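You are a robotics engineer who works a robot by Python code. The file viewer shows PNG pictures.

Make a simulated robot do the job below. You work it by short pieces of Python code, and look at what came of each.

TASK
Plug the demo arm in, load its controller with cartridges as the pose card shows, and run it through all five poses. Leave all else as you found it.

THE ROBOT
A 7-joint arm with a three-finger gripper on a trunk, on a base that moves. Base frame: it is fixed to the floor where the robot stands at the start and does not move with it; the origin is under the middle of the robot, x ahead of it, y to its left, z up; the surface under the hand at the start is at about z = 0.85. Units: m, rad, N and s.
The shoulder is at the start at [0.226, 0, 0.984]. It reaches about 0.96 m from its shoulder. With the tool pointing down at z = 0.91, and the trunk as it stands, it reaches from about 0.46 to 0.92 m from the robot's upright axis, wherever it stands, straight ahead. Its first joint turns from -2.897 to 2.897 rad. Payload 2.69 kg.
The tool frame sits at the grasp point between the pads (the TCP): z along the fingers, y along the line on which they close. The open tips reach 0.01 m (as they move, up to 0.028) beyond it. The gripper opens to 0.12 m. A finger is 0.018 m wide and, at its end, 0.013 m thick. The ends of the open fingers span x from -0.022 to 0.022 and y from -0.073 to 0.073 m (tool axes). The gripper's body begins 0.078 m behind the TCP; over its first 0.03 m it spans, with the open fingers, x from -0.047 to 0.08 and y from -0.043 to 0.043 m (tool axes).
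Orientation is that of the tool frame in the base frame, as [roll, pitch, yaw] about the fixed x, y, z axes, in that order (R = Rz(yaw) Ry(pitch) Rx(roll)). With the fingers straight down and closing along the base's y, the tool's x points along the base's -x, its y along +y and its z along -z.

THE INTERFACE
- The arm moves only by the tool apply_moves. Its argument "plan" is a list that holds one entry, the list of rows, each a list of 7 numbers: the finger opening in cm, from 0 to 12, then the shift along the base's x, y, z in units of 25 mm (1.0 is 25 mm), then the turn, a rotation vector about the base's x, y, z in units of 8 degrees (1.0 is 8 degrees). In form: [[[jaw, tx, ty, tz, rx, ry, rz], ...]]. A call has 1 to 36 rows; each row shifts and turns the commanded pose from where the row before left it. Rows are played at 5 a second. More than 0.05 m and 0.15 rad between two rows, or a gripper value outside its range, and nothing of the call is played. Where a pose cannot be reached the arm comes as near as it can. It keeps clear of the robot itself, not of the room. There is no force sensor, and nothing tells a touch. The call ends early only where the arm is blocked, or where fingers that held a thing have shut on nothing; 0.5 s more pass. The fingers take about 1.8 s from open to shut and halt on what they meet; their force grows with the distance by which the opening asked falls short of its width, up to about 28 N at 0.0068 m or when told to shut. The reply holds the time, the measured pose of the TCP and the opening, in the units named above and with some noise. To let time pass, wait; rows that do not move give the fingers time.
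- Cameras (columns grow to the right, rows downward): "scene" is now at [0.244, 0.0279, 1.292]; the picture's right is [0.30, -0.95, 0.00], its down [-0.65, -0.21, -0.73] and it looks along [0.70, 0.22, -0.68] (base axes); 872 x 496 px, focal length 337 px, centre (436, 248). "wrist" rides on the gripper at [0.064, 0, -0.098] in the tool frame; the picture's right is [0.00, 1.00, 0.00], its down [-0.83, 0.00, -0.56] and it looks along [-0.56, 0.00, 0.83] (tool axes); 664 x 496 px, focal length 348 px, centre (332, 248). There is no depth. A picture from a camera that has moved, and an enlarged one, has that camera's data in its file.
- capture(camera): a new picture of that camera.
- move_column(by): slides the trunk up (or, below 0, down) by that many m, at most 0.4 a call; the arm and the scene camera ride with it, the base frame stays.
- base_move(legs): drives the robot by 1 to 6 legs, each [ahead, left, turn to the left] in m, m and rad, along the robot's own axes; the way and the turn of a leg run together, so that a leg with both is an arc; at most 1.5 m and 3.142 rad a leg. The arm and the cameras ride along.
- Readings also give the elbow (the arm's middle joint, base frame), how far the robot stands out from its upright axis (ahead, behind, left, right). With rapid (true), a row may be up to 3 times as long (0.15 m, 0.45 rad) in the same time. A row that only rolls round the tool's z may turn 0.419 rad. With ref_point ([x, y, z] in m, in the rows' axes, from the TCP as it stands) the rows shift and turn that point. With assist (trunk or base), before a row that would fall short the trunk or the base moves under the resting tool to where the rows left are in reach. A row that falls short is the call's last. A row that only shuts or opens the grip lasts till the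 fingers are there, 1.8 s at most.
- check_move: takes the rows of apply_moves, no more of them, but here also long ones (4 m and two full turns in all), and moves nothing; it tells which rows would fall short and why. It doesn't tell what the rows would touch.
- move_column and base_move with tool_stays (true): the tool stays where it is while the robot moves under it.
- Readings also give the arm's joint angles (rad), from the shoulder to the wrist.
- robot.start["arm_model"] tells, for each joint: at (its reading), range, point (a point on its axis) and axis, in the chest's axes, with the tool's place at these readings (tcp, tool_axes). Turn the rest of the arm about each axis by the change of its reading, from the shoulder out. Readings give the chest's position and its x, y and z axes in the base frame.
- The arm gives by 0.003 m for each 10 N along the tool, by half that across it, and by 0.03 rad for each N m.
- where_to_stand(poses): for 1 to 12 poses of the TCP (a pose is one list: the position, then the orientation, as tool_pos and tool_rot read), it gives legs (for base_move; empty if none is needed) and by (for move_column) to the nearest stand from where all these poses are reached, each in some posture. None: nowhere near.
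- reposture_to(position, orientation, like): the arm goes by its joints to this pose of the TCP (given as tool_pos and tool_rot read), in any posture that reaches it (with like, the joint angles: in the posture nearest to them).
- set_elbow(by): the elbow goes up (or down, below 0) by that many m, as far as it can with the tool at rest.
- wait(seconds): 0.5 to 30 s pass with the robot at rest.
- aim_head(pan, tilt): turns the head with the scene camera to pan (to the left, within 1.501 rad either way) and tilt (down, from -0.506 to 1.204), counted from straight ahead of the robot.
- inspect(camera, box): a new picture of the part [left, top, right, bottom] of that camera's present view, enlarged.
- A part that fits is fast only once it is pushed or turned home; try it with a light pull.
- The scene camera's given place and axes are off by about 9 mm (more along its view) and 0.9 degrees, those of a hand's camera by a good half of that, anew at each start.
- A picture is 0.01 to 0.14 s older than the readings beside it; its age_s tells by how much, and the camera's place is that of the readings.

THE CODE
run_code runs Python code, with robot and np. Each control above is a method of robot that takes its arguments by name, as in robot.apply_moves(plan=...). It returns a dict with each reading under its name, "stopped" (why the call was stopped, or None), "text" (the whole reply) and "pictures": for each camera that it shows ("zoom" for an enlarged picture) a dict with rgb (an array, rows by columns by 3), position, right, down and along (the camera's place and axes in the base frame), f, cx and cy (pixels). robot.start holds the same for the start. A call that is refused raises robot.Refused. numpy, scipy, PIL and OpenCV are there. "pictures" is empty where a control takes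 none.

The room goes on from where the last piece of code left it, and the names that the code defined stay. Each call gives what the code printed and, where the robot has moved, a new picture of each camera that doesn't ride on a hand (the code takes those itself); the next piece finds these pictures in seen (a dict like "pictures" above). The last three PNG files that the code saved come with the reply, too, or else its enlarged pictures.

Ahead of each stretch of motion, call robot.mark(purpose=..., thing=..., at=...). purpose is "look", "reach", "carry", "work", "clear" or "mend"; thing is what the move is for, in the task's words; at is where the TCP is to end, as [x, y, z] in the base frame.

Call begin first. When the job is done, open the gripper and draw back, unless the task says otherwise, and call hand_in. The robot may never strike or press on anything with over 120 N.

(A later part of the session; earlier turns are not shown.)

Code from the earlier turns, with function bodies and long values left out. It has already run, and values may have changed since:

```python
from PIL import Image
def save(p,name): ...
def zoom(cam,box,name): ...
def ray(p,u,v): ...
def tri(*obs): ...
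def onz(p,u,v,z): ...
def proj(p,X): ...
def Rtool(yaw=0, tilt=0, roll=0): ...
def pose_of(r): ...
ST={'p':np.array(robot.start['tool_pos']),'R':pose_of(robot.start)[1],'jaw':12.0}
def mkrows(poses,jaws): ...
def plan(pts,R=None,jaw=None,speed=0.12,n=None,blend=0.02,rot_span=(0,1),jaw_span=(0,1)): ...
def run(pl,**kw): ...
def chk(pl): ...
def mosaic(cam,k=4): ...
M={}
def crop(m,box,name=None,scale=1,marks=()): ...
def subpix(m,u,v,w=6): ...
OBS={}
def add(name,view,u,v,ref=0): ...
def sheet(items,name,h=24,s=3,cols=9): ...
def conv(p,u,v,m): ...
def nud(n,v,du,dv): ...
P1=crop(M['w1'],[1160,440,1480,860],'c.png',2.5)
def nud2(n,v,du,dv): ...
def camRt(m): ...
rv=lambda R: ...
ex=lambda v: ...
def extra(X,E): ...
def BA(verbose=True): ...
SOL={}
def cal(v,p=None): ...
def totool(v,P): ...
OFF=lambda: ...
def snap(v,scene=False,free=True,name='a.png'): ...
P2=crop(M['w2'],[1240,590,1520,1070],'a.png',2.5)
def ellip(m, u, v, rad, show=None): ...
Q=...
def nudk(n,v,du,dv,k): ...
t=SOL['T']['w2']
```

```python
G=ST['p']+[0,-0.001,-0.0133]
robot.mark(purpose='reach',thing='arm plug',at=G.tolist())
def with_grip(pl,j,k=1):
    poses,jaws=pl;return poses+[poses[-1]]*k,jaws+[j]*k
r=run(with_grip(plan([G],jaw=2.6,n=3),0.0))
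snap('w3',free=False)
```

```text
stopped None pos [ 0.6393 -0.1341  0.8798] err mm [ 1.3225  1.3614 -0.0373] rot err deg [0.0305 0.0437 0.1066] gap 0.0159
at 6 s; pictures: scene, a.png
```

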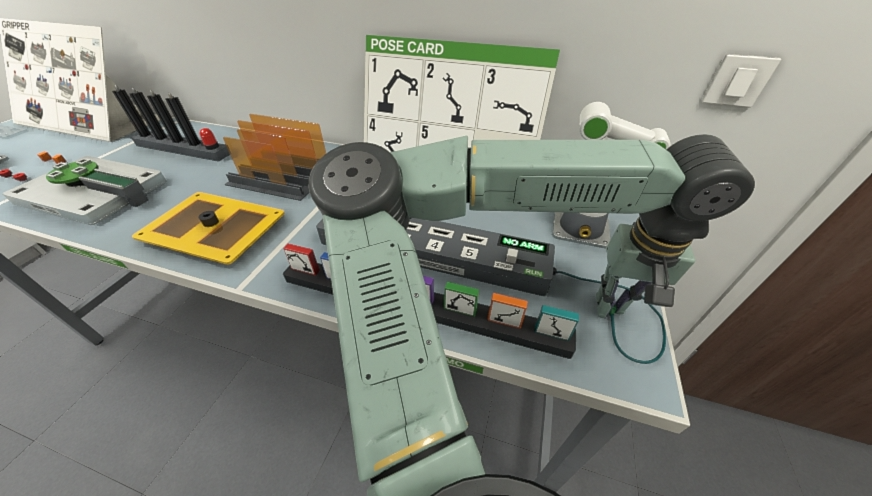

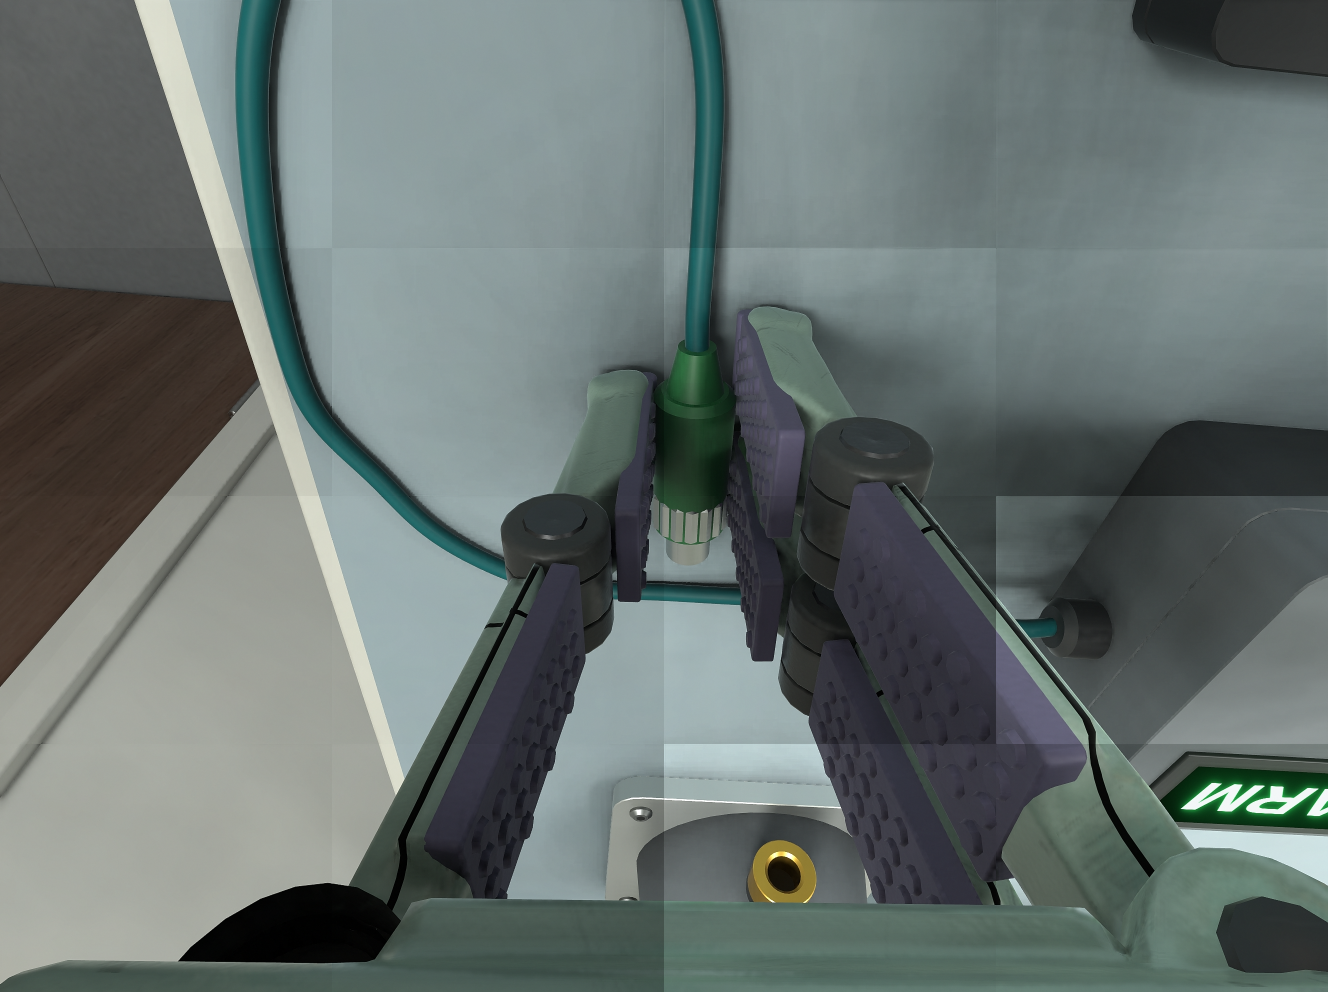

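```python
X=SOL['X']
Tp=ST['p']+np.array([0.0007,0.0012,0.0003]);TR=SOL['T']['w2'][1]
tipw=X['ptip'].copy();tipw[2]=0.8569
tip_t=TR.T@(tipw-Tp);tip_t[1]=0;print(tip_t)
Ri=Rtool(-0.1,6)
Rtrue=ex(SOL['x'][15:18])@Ri
PRE=X['sock']+[-0.008,0,0]-Rtrue@tip_t-np.array([0.0007,0.001,0.0])
print(PRE)
robot.mark(purpose='carry',thing='arm plug',at=PRE.tolist())
pl=plan([ST['p']+[0.002,0,0.028],PRE+[-0.03,0,0.001],PRE],Ri,speed=0.08,blend=0.025,rot_span=(0.15,0.8))
chk(pl)
r=run(pl);print(r['text'])
snap('w4',scene=True)
```

```text
[-0.0346  0.      0.0269]
[ 0.7438 -0.0897  0.9036]
every row is in reach
stopped None pos [ 0.7457 -0.0859  0.9046] err mm [1.8855 3.7638 0.9848] rot err deg [-0.2041  0.2138 -0.1843] gap 0.0159
clock: 7.8
tool_pos: [0.7457, -0.0859, 0.9046]
tool_rot: [-3.138, 0.101, 3.137]
finger_gap: 0.0159
joint angles: [-0.716, 1.819, 1.384, 1.709, 1.384, 1.66, 2.119]
elbow: [0.5114, 0.202, 1.0778]
joints allow a turn about the tool's z of: [0.873, -5.236]
trunk travel left (down, up): [-0.561, 0.053]
robot x, y, heading: [0.0008, -0.0, 0.0]
stands out: [0.783, 0.306, 0.306, 0.306]
chest position: [0.1258, 0.0001, 0.9838]
chest axes: [[1.0, 0.0, 0.0], [0.0, 1.0, -0.0001], [0.0, 0.0001, 1.0]]
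head pan, tilt: [0.307, 0.747]
at 8 s; pictures: scene, a.png
```

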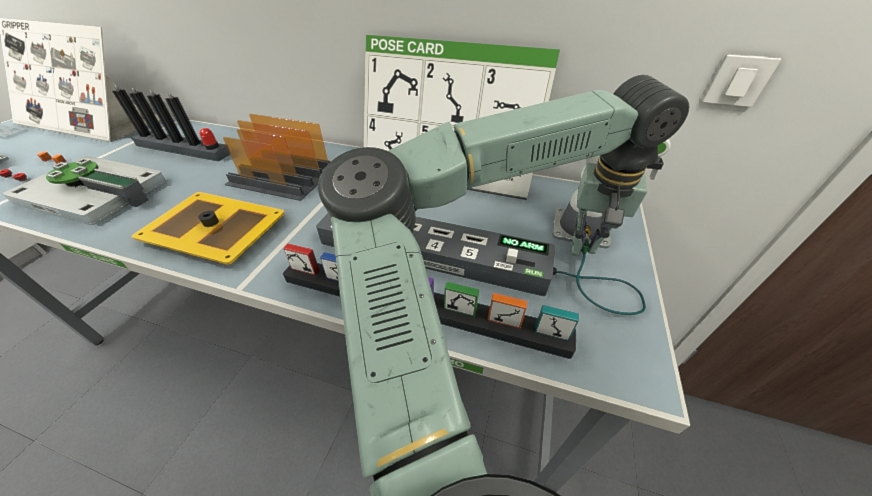

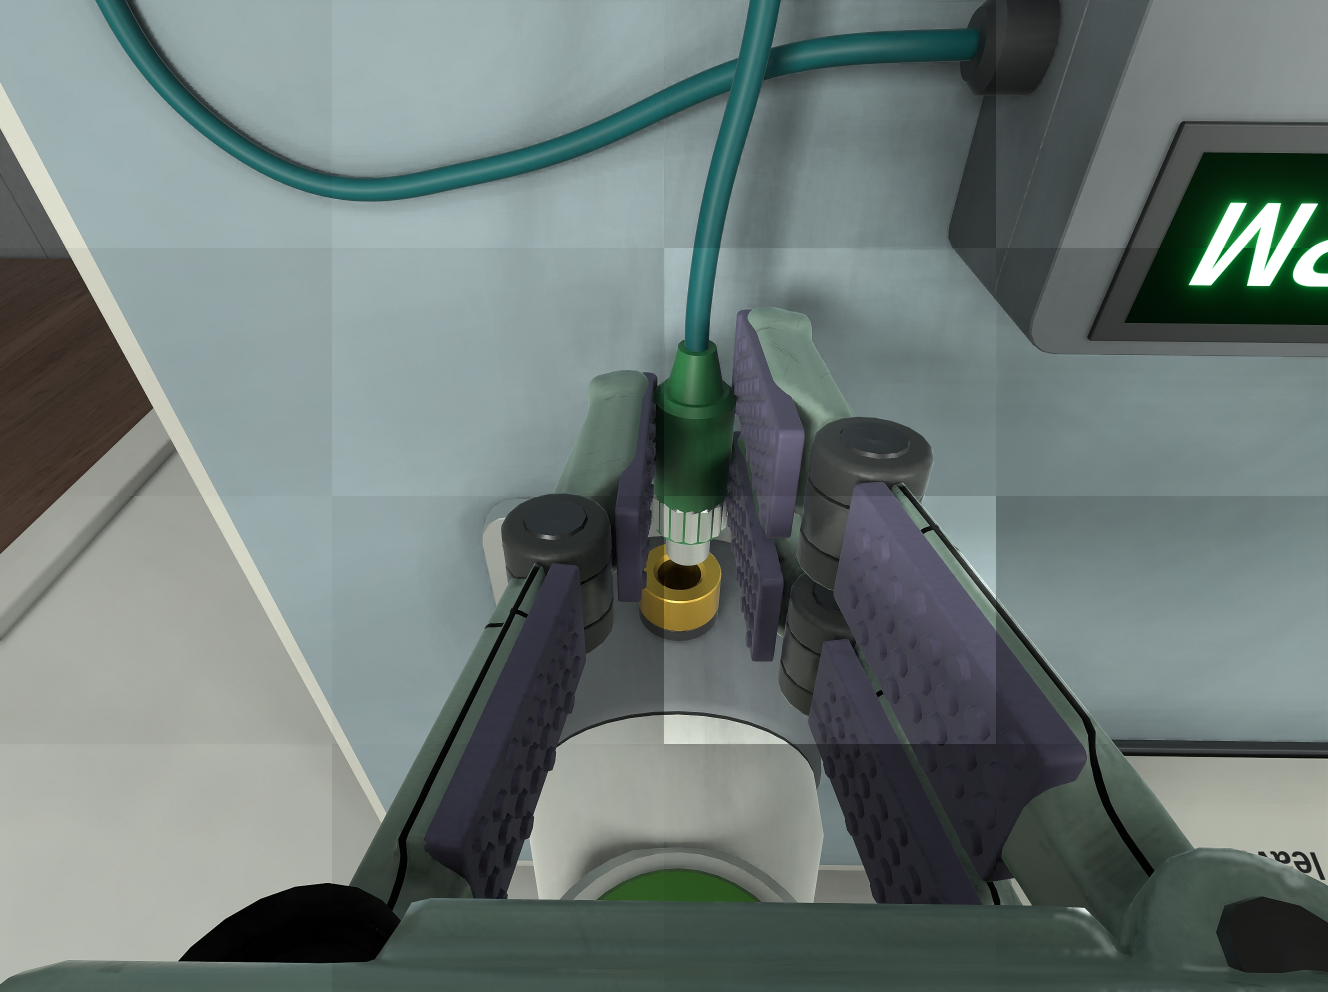

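```python
A4=zoom('wrist',[288,230,398,312],'a.png')
A4=crop(A4,[160,130,500,496],'a.png',3)
B4=zoom('scene',[515,200,660,282],'b.png')
B4=crop(B4,[300,100,600,400],'b.png',4)
D=[crop(M['w4'],[2140,200,2500,720],None,1.5),crop(M['w0'],[1400,920,1490,1050],None,6),crop(M['w2'],[2240,1320,2420,1580],None,3)]
Image.fromarray(np.hstack([q['rgb'] for q in D])).save('c.png')
print({k:v for k,v in M['w4'].items() if k not in('rgb','read')})
```

```text
{'position': array([ 0.6693, -0.0863,  0.9964]), 'right': array([-0.0011,  1.    , -0.0048]), 'down': array([0.7702, 0.0039, 0.6378]), 'along': array([ 0.6378, -0.003 , -0.7702]), 'f': np.float64(1392.5), 'cx': np.float64(1328.0), 'cy': np.float64(992.0), 'age_s': 0.034, 'cmd': (array([ 0.7438, -0.0897,  0.9036]), array([[-0.9945,  0.0017,  0.1045],
       [ 0.0017,  1.    , -0.0002],
       [-0.1045,  0.    , -0.9945]])), 'free': True}
at 8 s; pictures: a.png, b.png, c.png
```

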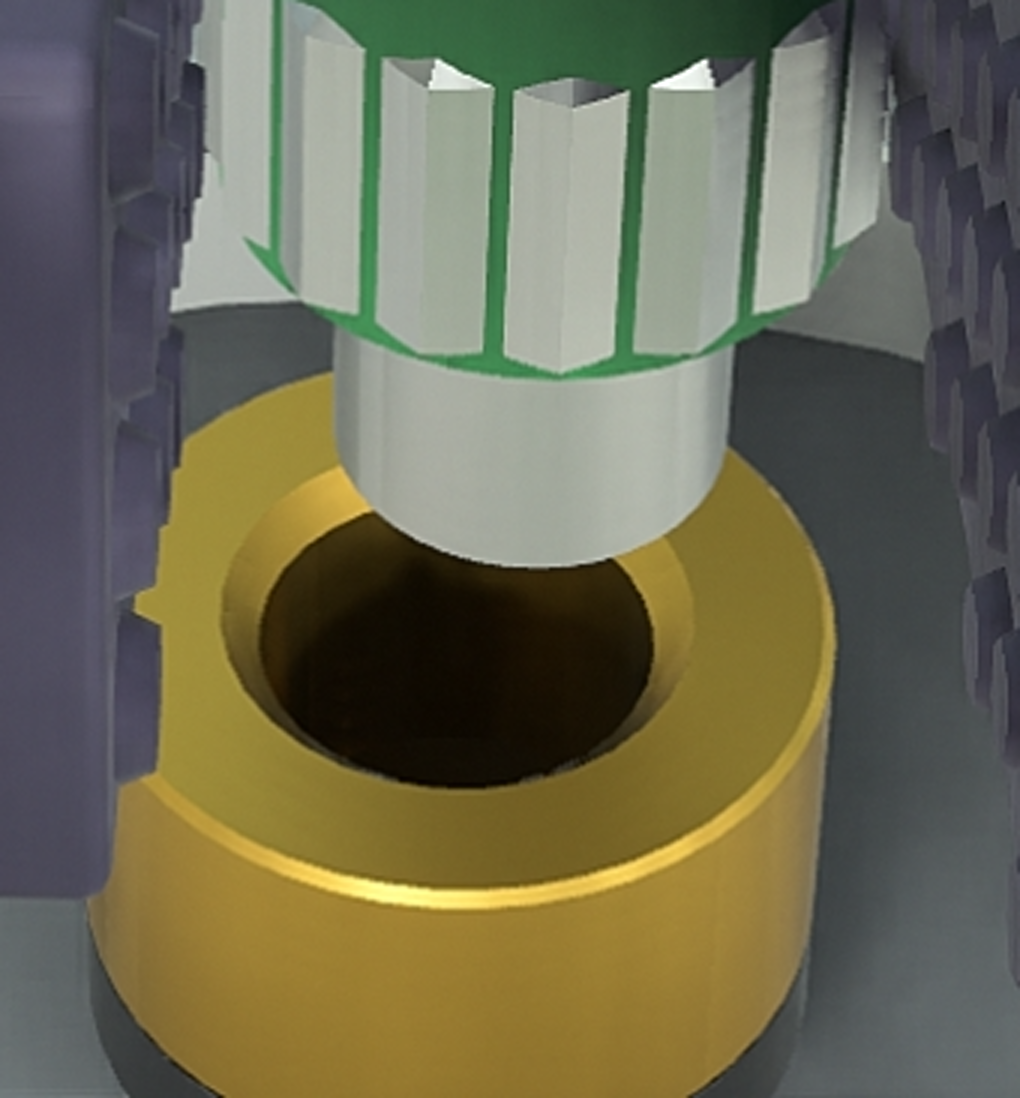

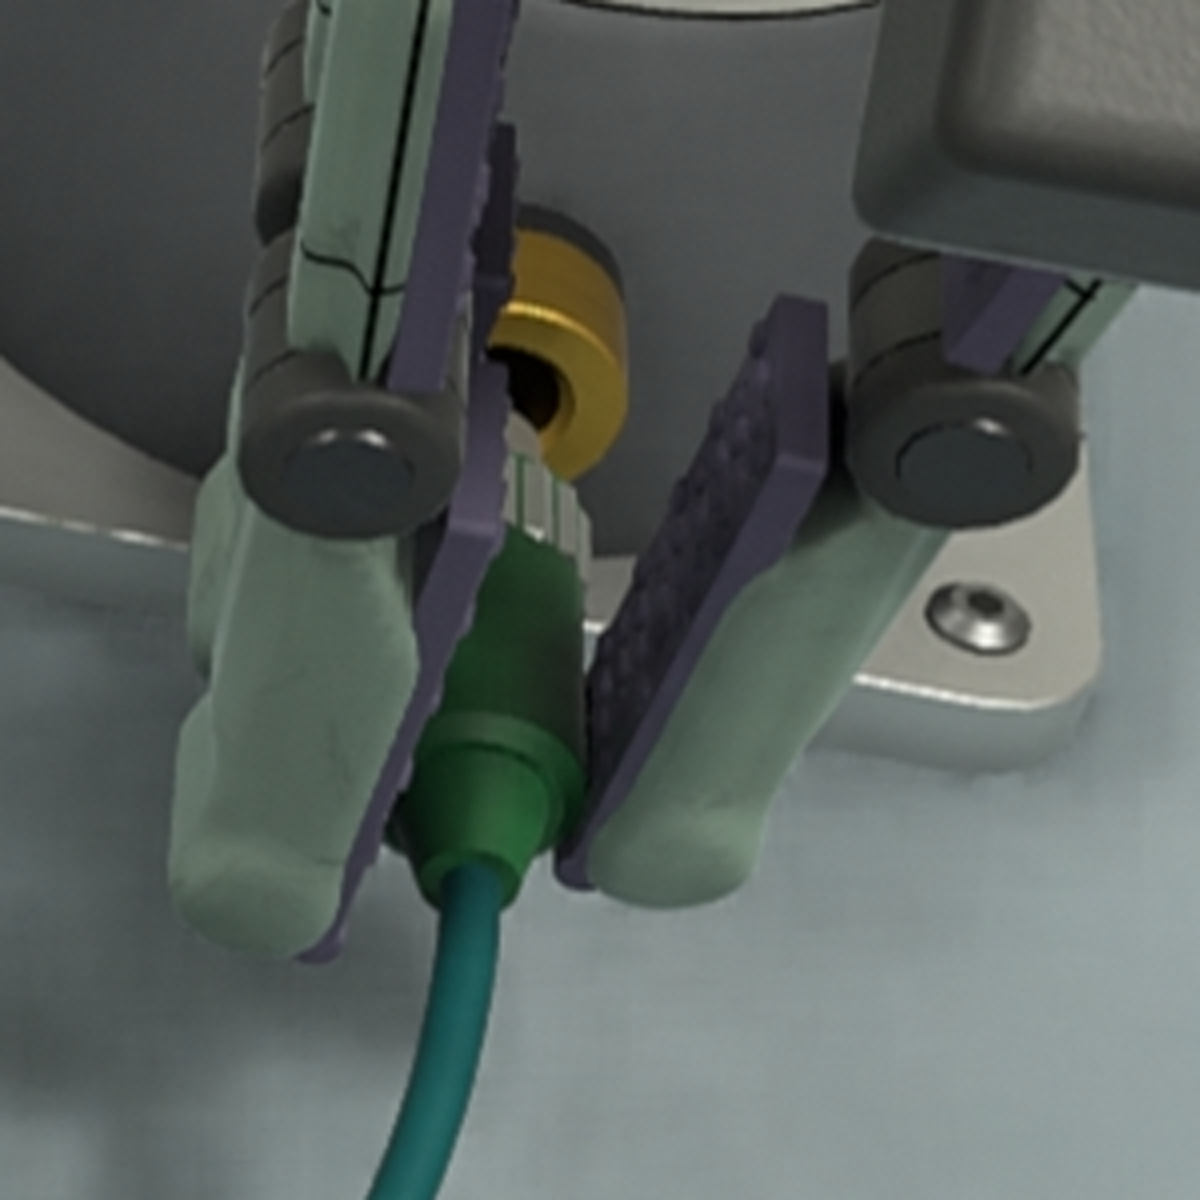

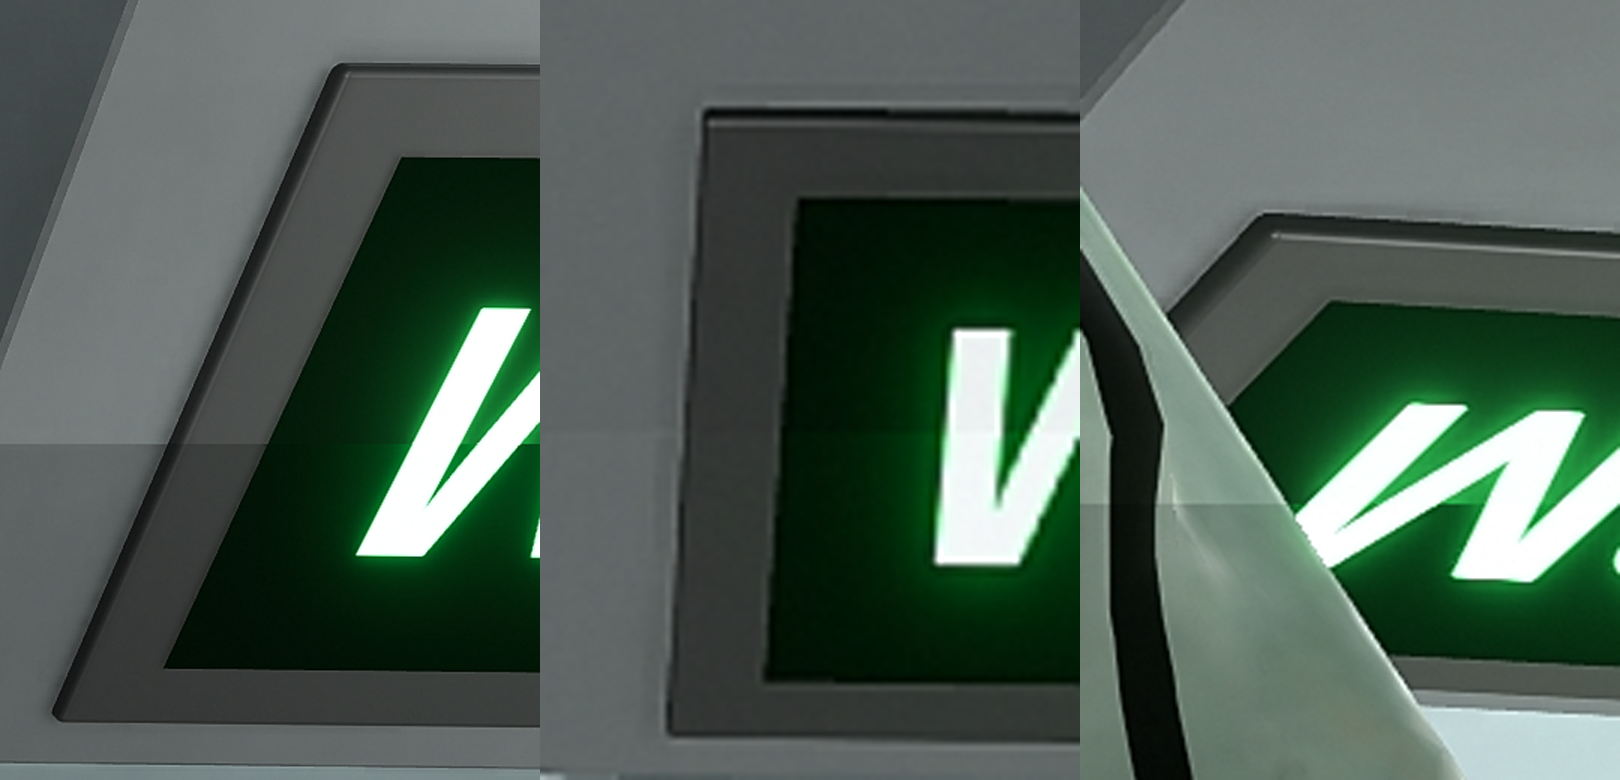

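```python
M['s4']['same']='s0';M['w4']['free']=False
add('sock','w4',*conv(A4,457,618,M['w4']))
add('dspa','w4',*conv(D[0],401,157,M['w4']));add('dspd','w4',*conv(D[0],164,668,M['w4']))
add('dspa','w0',*conv(D[1],797-540,198,M['w0']));add('dspd','w0',*conv(D[1],764-540,682,M['w0']))
add('dspa','w2',*conv(D[2],1332-1080,301,M['w2']))
add('T4kn','w4',1110,1036);add('F4kn','w4',1749,873)
add('T4kn','s4',*conv(B4,964,468,M['s4']));add('F4kn','s4',*conv(B4,349,479,M['s4']))
add('P4tail','s4',*conv(B4,470,884,M['s4']));add('P4tail','w4',1395,695)
sheet([('T4kn','w4'),('F4kn','w4'),('P4tail','w4')],'a.png',h=80,s=3,cols=3)
BA()
X=SOL['X'];t=SOL['T']['w4']
print('tool',t[0],t[0]-ST['p'],np.degrees(rv(t[1]@ST['R'].T)))
print('sock',X['sock'],totool('w4',X['sock']));print('tail',X['P4tail'],X['T4kn'],X['F4kn'])
def depth(v,P): c,R=SOL['C'][v];return (P-c)@R[:,2]
dpin=[203.5/P2['f']*depth('w2',X['ptip']),155/P1['f']*depth('w1',X['ptip'])];print('pin dia',dpin)
dso=[223/Q[0]['f']*depth('w2',X['sock']),268/Q[1]['f']*depth('w1',X['sock']),251/Q[2]['f']*depth('w0',X['sock']),474/A4['f']*depth('w4',X['sock'])];print('sock dia',dso)
o,d=ray(cal('w4',A4),531,431);P=o+d*(np.mean(dpin)*A4['f']/393)/(d@SOL['C']['w4'][1][:,2]);print('tip by size',P,totool('w4',P),X['sock']-P)
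P=t[0]+t[1]@tip_t;print('tip by grasp',P,X['sock']-P,proj(cal('w4',A4),P))
```

```text
rms 0.39456388575170326 [('runb', 's0', array([-0.2, -1.9])), ('runc', 's0', array([-1.7, -0.4])), ('rund', 's0', array([-0.6,  1.7])), ('stopd', 's0', array([-0.3,  2.2])), ('sock', 's0', array([-0.4,  2.1]))]
wrist [ 1.9619 -5.7698 -0.3899] [-0.4389  0.0037 -0.6717] sd [0.7782 0.2735 2.5947] [0.1245 0.1091 0.1184]
scene [-10.3621   0.0433 -12.8122] [-0.1829 -0.0818 -0.2843]
cmd off [ 0.5409  0.8376 -0.1966] [0.033  0.0752 0.1186] E [0.8925 0.8583 0.0129]
tool [ 0.7442 -0.0864  0.9052] [0.0004 0.0033 0.0016] [-0.2374  0.1691 -0.0242]
sock [ 0.7897 -0.0884  0.8801] [-0.0427 -0.0018  0.0296]
tail [0.0173 0.     0.0214] [ 0.0113 -0.0202 -0.0235] [ 0.0239  0.0202 -0.0228]
pin dia [np.float64(0.009980917856595117), np.float64(0.01002532334861524)]
sock dia [np.float64(0.012167572336593156), np.float64(0.012376723105065022), np.float64(0.012406893976094544), np.float64(0.012552762370709278)]
tip by size [ 0.7813 -0.0867  0.8815] [-0.0345 -0.0002  0.0273] [ 0.0084 -0.0017 -0.0014]
tip by grasp [ 0.7814 -0.0865  0.8819] [ 0.0083 -0.0019 -0.0018] [537.2669 442.9167]
at 8 s; pictures: a.png
```

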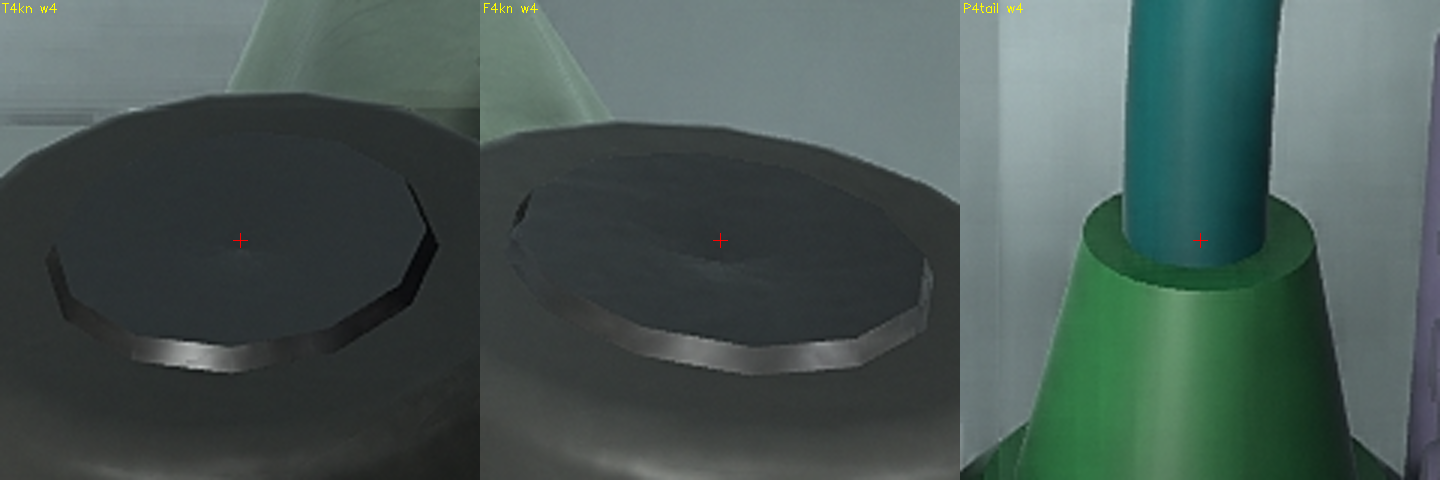

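```python
Q1=ST['p']+[0.0064,-0.0018,-0.0015]
robot.mark(purpose='carry',thing='arm plug',at=Q1.tolist())
r=run(plan([Q1],n=3))
M['w5']=mosaic('wrist');M['w5']['read']=r;M['w5']['free']=False
A5=crop(zoom('wrist',[288,230,398,312],'a.png'),[160,130,500,496],'a.png',3)
B5=crop(zoom('scene',[515,200,660,282],'b.png'),[300,100,600,400],'b.png',4)
D5=crop(M['w5'],[2140,140,2500,660],'c.png',1.5)
print(M['w5']['position'],M['w4']['position'])
```

```text
stopped None pos [ 0.7502 -0.0914  0.9034] err mm [-0.0145  0.0638  1.2848] rot err deg [-0.0904  0.156  -0.058 ] gap 0.0159
[ 0.676  -0.0898  0.9927] [ 0.6693 -0.0863  0.9964]
at 9 s; pictures: scene, a.png, b.png, c.png
```

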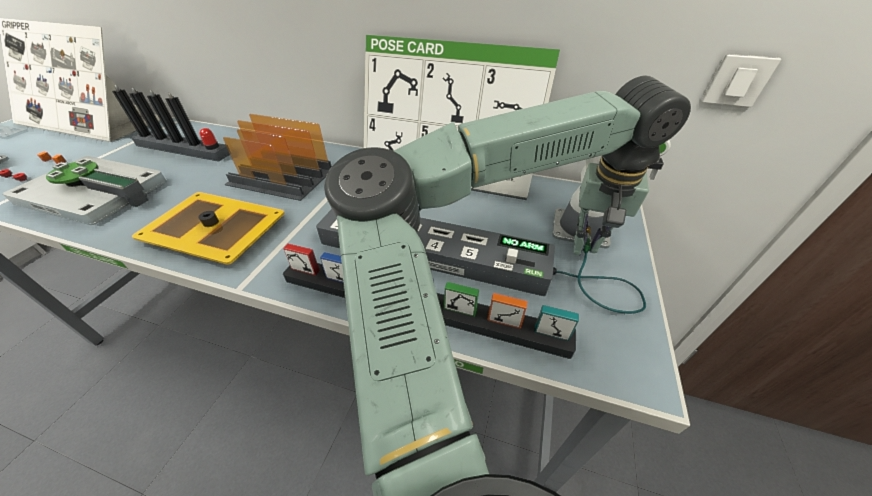

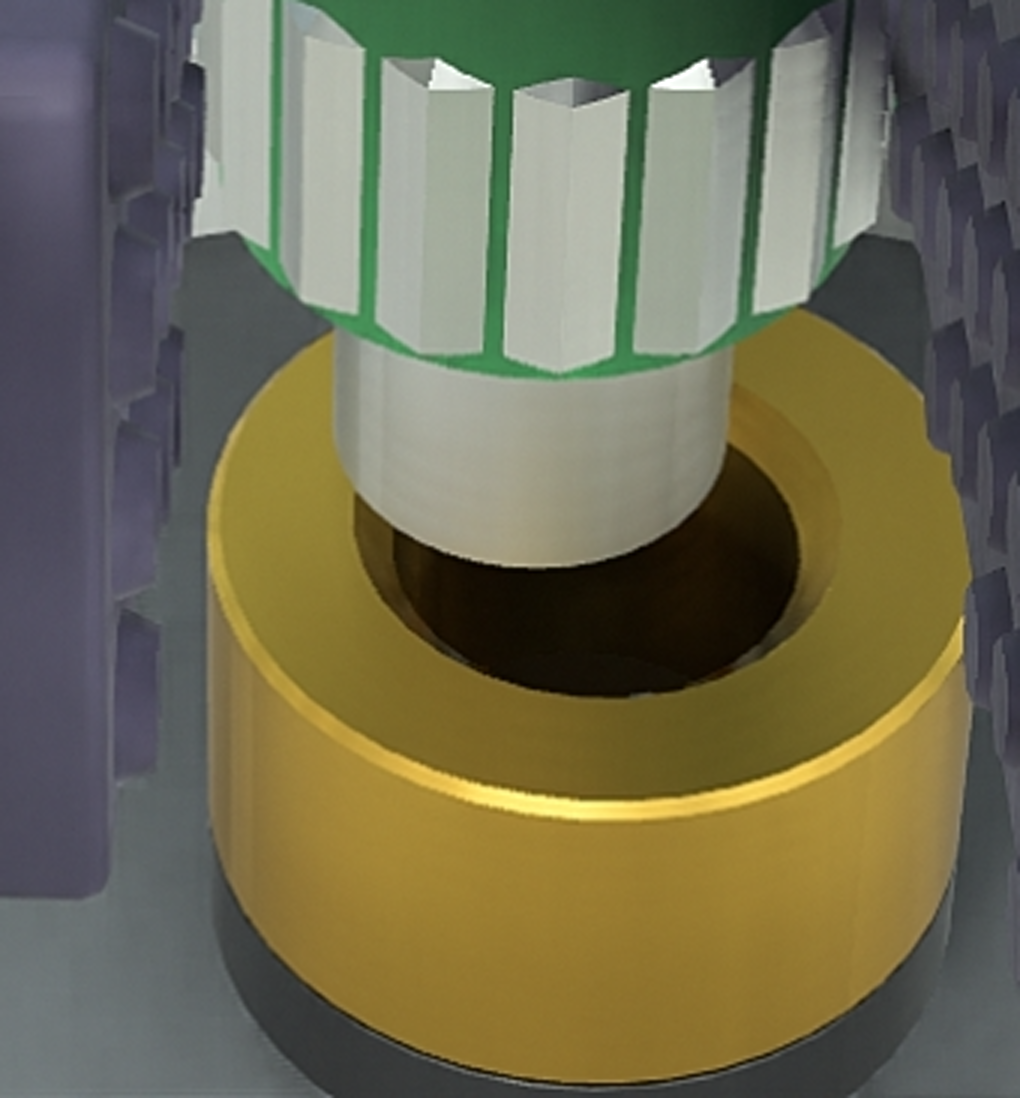

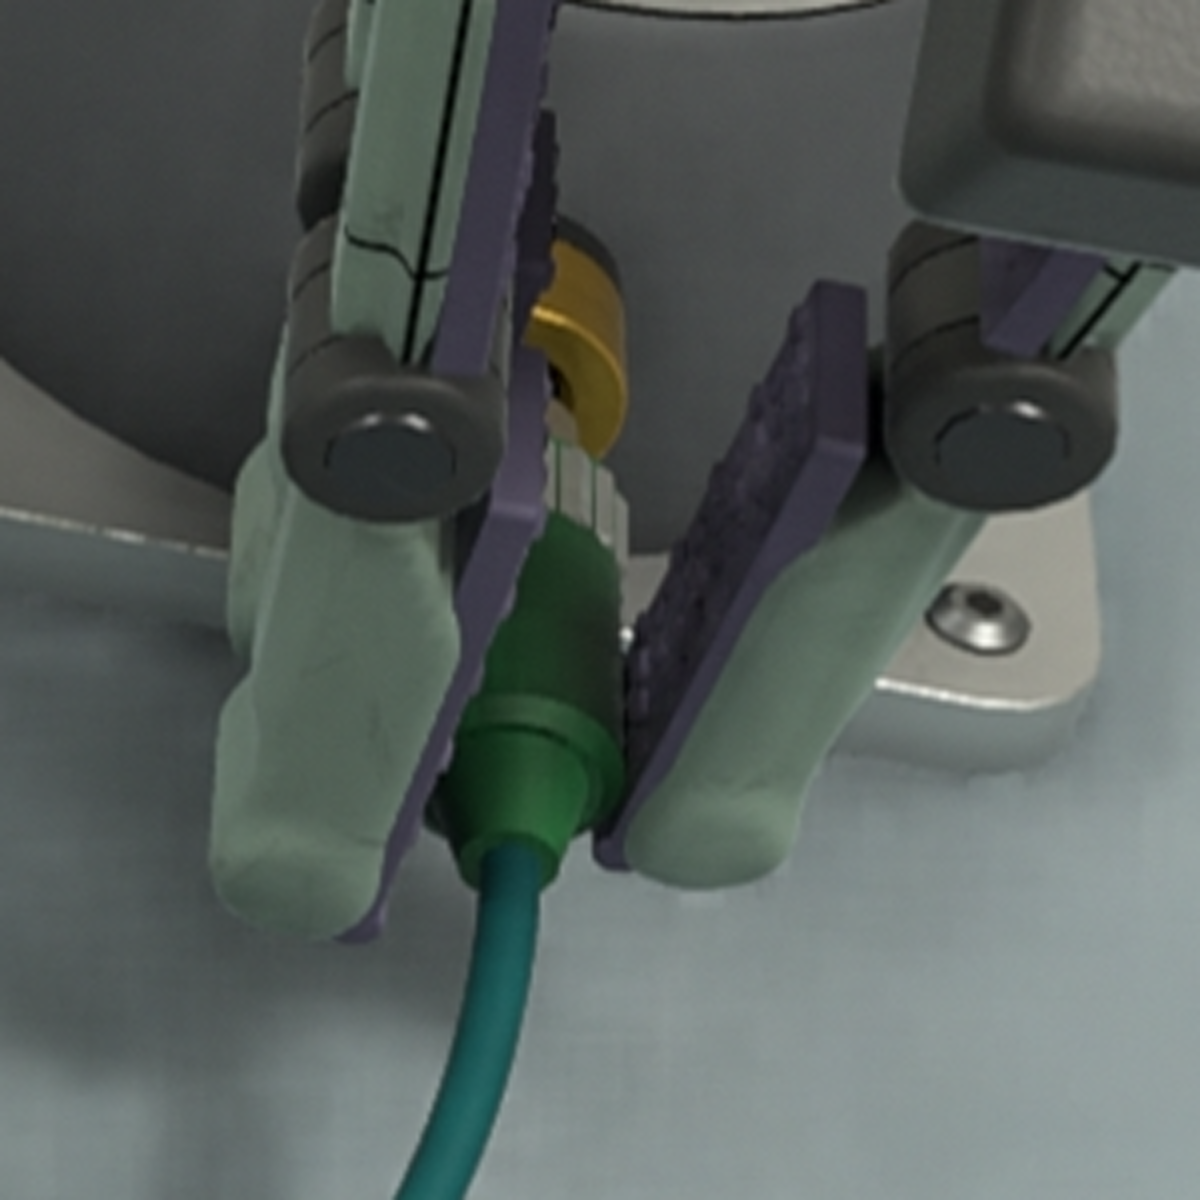

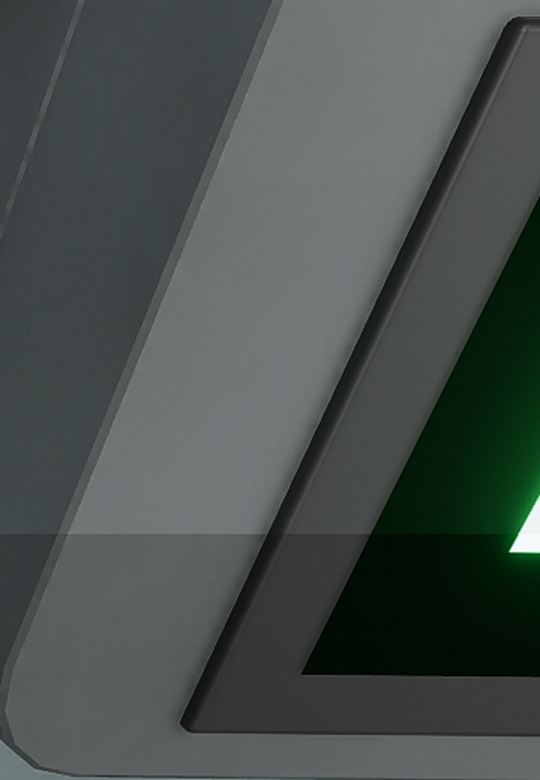

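```python
M['s5']=dict(M['s4'])
add('sock','w5',*conv(A5,598,525,M['w5']));add('dspd','w5',*conv(D5,302,674,M['w5']))
add('T4kn','s5',*conv(B5,1002,450,M['s5']));add('F4kn','s5',*conv(B5,391,461,M['s5']));add('P4tail','s5',*conv(B5,510,866,M['s5']))
BA()
X=SOL['X'];t=SOL['T']['w5']
print('tool',t[0],t[0]-ST['p'],np.degrees(rv(t[1]@ST['R'].T)), t[0]-SOL['T']['w4'][0])
o,d=ray(cal('w5',A5),531,431);P=o+d*(np.mean(dpin)*A4['f']/393)/(d@SOL['C']['w5'][1][:,2]);print('tip by size',P,totool('w5',P),X['sock']-P)
print(490/A5['f']*depth('w5',X['sock']),474/A4['f']*depth('w4',X['sock']))
```

```text
rms 0.39002212369621636 [('runb', 's0', array([-0.2, -1.9])), ('runc', 's0', array([-1.7, -0.4])), ('rund', 's0', array([-0.6,  1.7])), ('stopd', 's0', array([-0.3,  2.2])), ('sock', 's0', array([-0.4,  2.1]))]
wrist [ 1.9682 -5.7009 -0.9403] [-0.4087 -0.0315 -0.6468] sd [0.7577 0.2636 2.566 ] [0.1136 0.1034 0.1145]
scene [-10.5843  -0.5273 -13.126 ] [-0.2081 -0.0534 -0.2573]
cmd off [ 0.5488  0.7899 -0.2297] [0.0317 0.0735 0.1181] E [0.8929 0.8586 0.0129]
tool [ 0.7499 -0.0901  0.903 ] [-0.0003  0.0013  0.0009] [-0.0987  0.1641  0.069 ] [ 0.0056 -0.0036 -0.0021]
tip by size [ 0.7869 -0.0904  0.8798] [-0.0345 -0.0002  0.0268] [0.0028 0.0018 0.0006]
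0.01257661463134312 0.012556961481750315
at 9 s; pictures: none, as the robot has not moved
```

```python
Q2=ST['p']+[0.0022,0.0015,0.0006]
robot.mark(purpose='carry',thing='arm plug',at=Q2.tolist())
r=run(plan([Q2],n=2))
A6=crop(zoom('wrist',[288,230,398,312],'a.png'),[160,130,500,496],'a.png',3)
B6=crop(zoom('scene',[515,200,660,282],'b.png'),[300,100,600,400],'b.png',4)
print(A6['position'])
```

```text
stopped None pos [ 0.7519 -0.0887  0.9018] err mm [-0.5145  1.2638 -0.9152] rot err deg [-0.1474  0.1562 -0.0639] gap 0.0159
[ 0.6778 -0.088   0.9936]
at 9 s; pictures: scene, a.png, b.png
```

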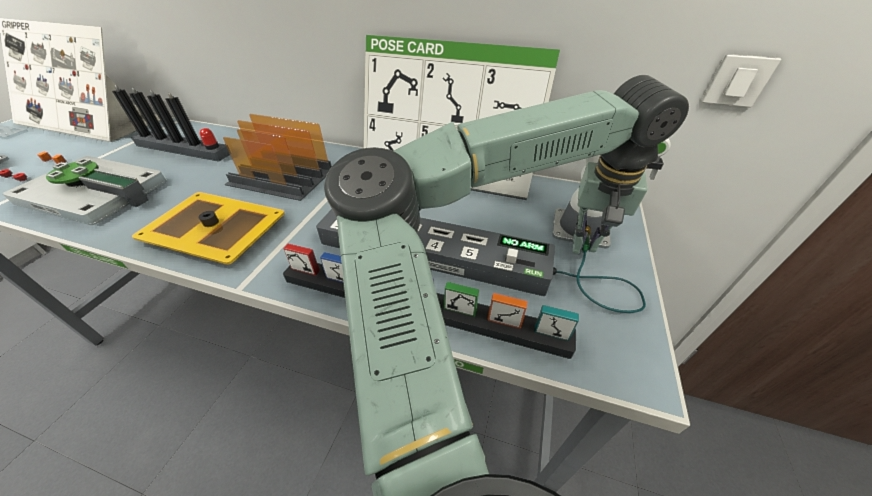

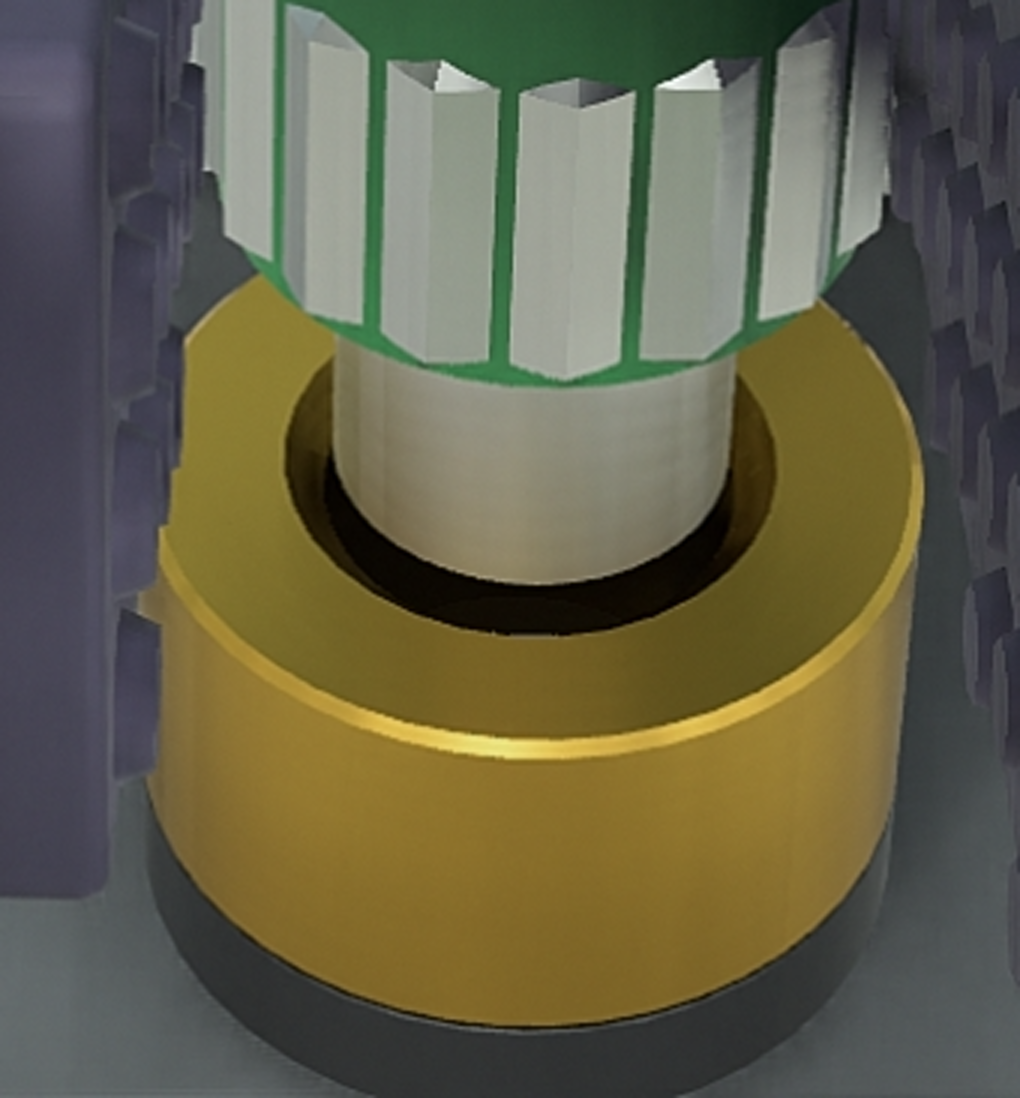

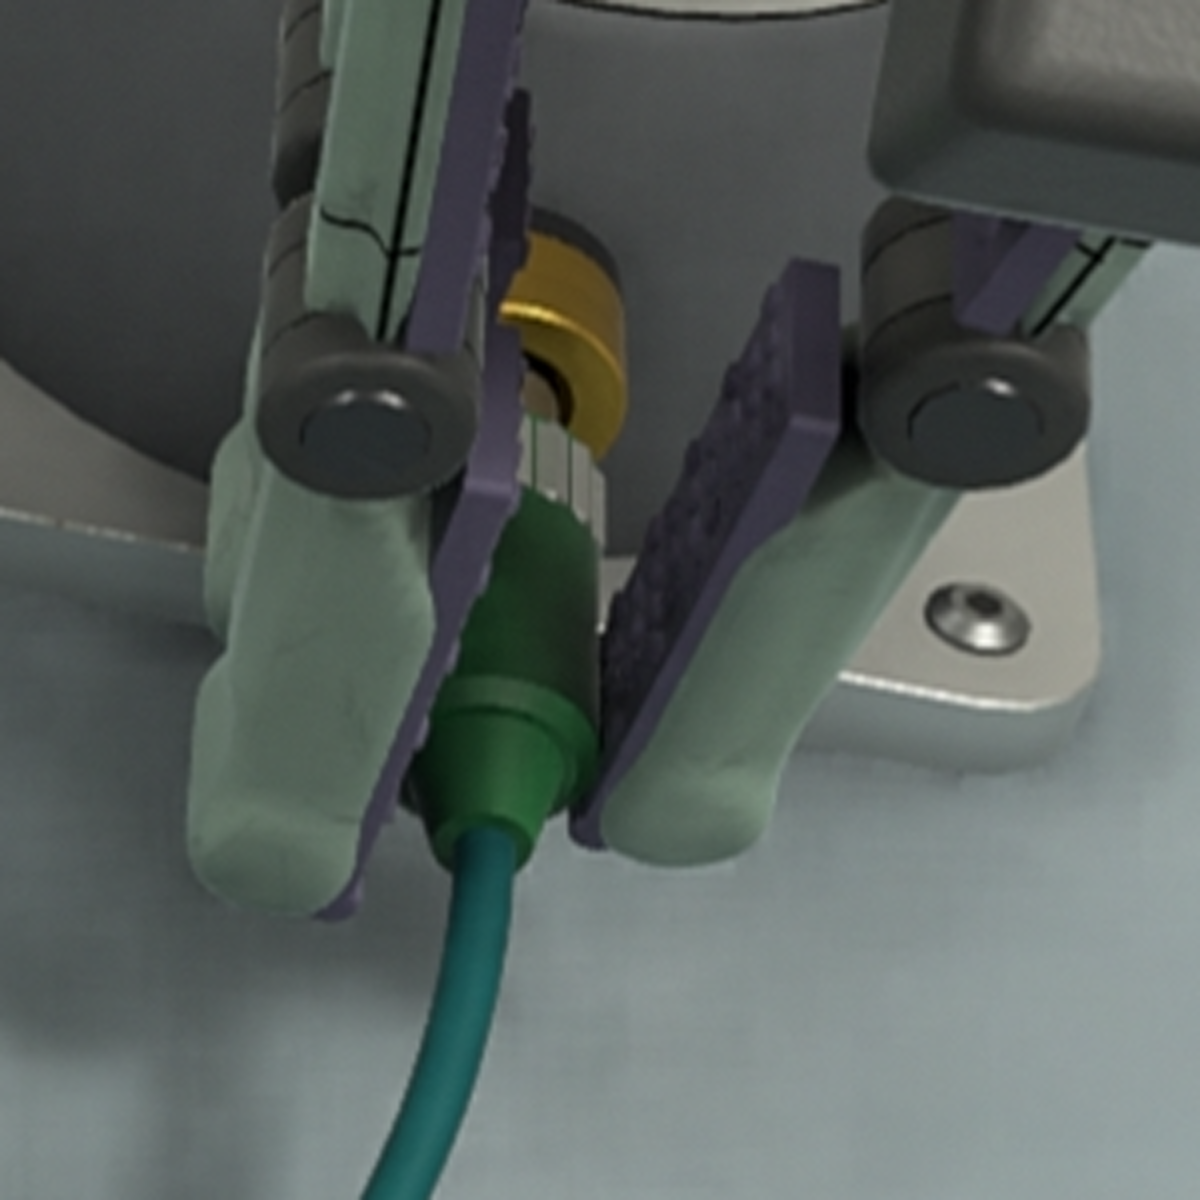

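```python
Q3=ST['p']+[0.0125,0,0.0003]
robot.mark(purpose='work',thing='arm plug',at=Q3.tolist())
r=run(plan([Q3],n=6))
A7=zoom('wrist',[270,150,430,310],'a.png')
B7=zoom('scene',[480,190,660,292],'b.png')
print(A7['position'])
```

```text
stopped None pos [ 0.7614 -0.0886  0.9034] err mm [-3.5145  1.3638  0.3848] rot err deg [-0.1452  0.8438 -0.1776] gap 0.0159
[ 0.6893 -0.0881  0.9966]
at 11 s; pictures: scene, a.png, b.png
```

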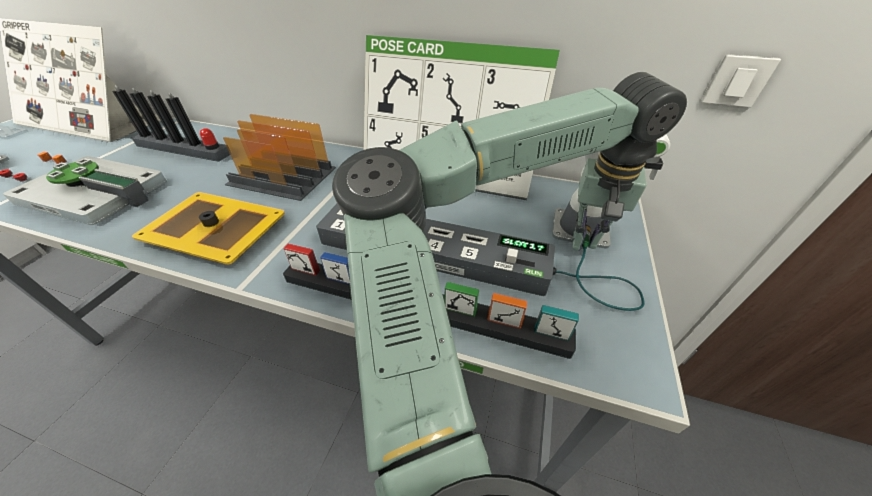

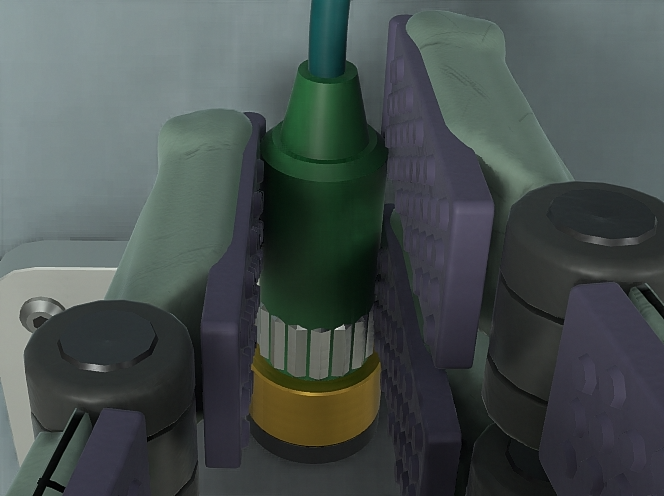

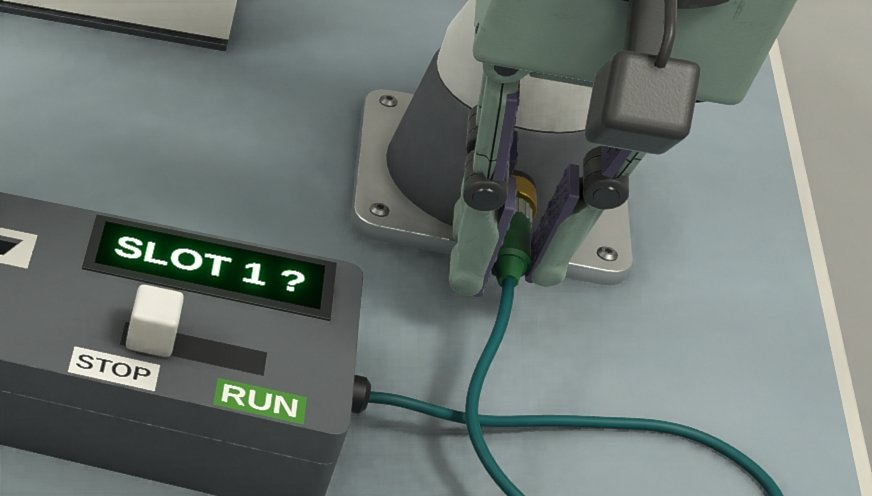

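```python
Q4=ST['p']+[-0.0042,0,0]
robot.mark(purpose='work',thing='arm plug',at=Q4.tolist())
r=run(plan([Q4],n=3))
A8=zoom('wrist',[270,150,430,310],'a.png')
B8=zoom('scene',[260,215,405,297],'b.png')
print(A8['position'])
```

```text
stopped None pos [ 0.7612 -0.0886  0.9032] err mm [0.4855 1.3638 0.1848] rot err deg [-0.2609  0.3284 -0.1326] gap 0.0159
[ 0.6864 -0.0881  0.9949]
at 12 s; pictures: scene, a.png, b.png
```

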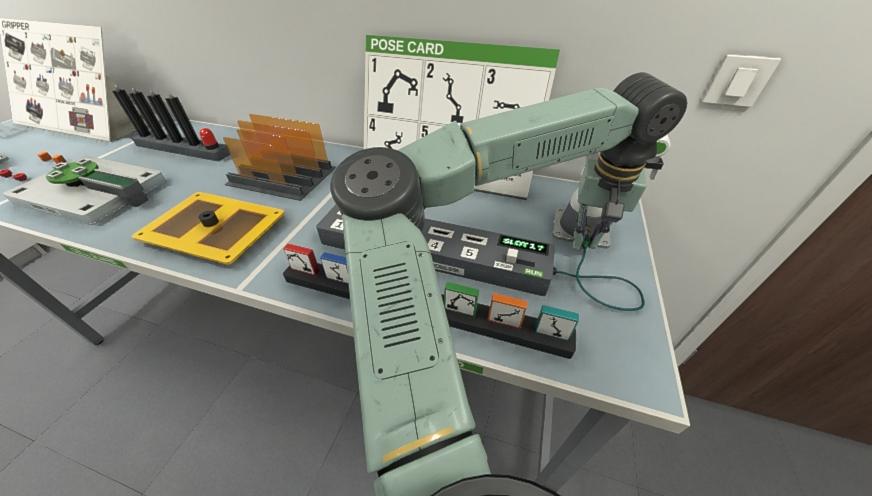

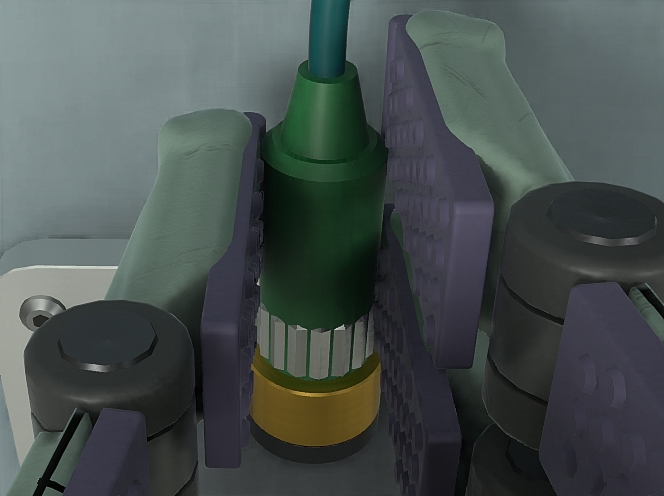

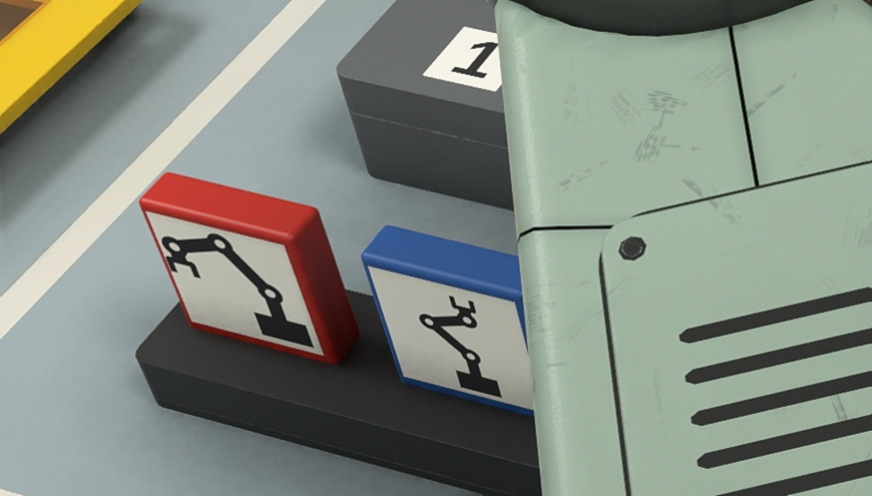

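```python
Q4=ST['p']+[-0.002,0,0]
robot.mark(purpose='work',thing='arm plug',at=Q4.tolist())
r=run(plan([Q4],n=2))
A9=zoom('wrist',[270,150,430,310],'a.png')
print(A9['position'])
R1=crop(M['w0'],[1160,150,2656,470],'b.png',1.2)
R2=crop(M['s0'],[1480,1040,2340,1460],'c.png',2)
```

```text
stopped None pos [ 0.7609 -0.0886  0.9029] err mm [ 2.1855  1.3638 -0.1152] rot err deg [-0.1481 -0.1876 -0.0643] gap 0.0159
[ 0.6863 -0.0883  0.9927]
at 13 s; pictures: scene, a.png, b.png, c.png
```

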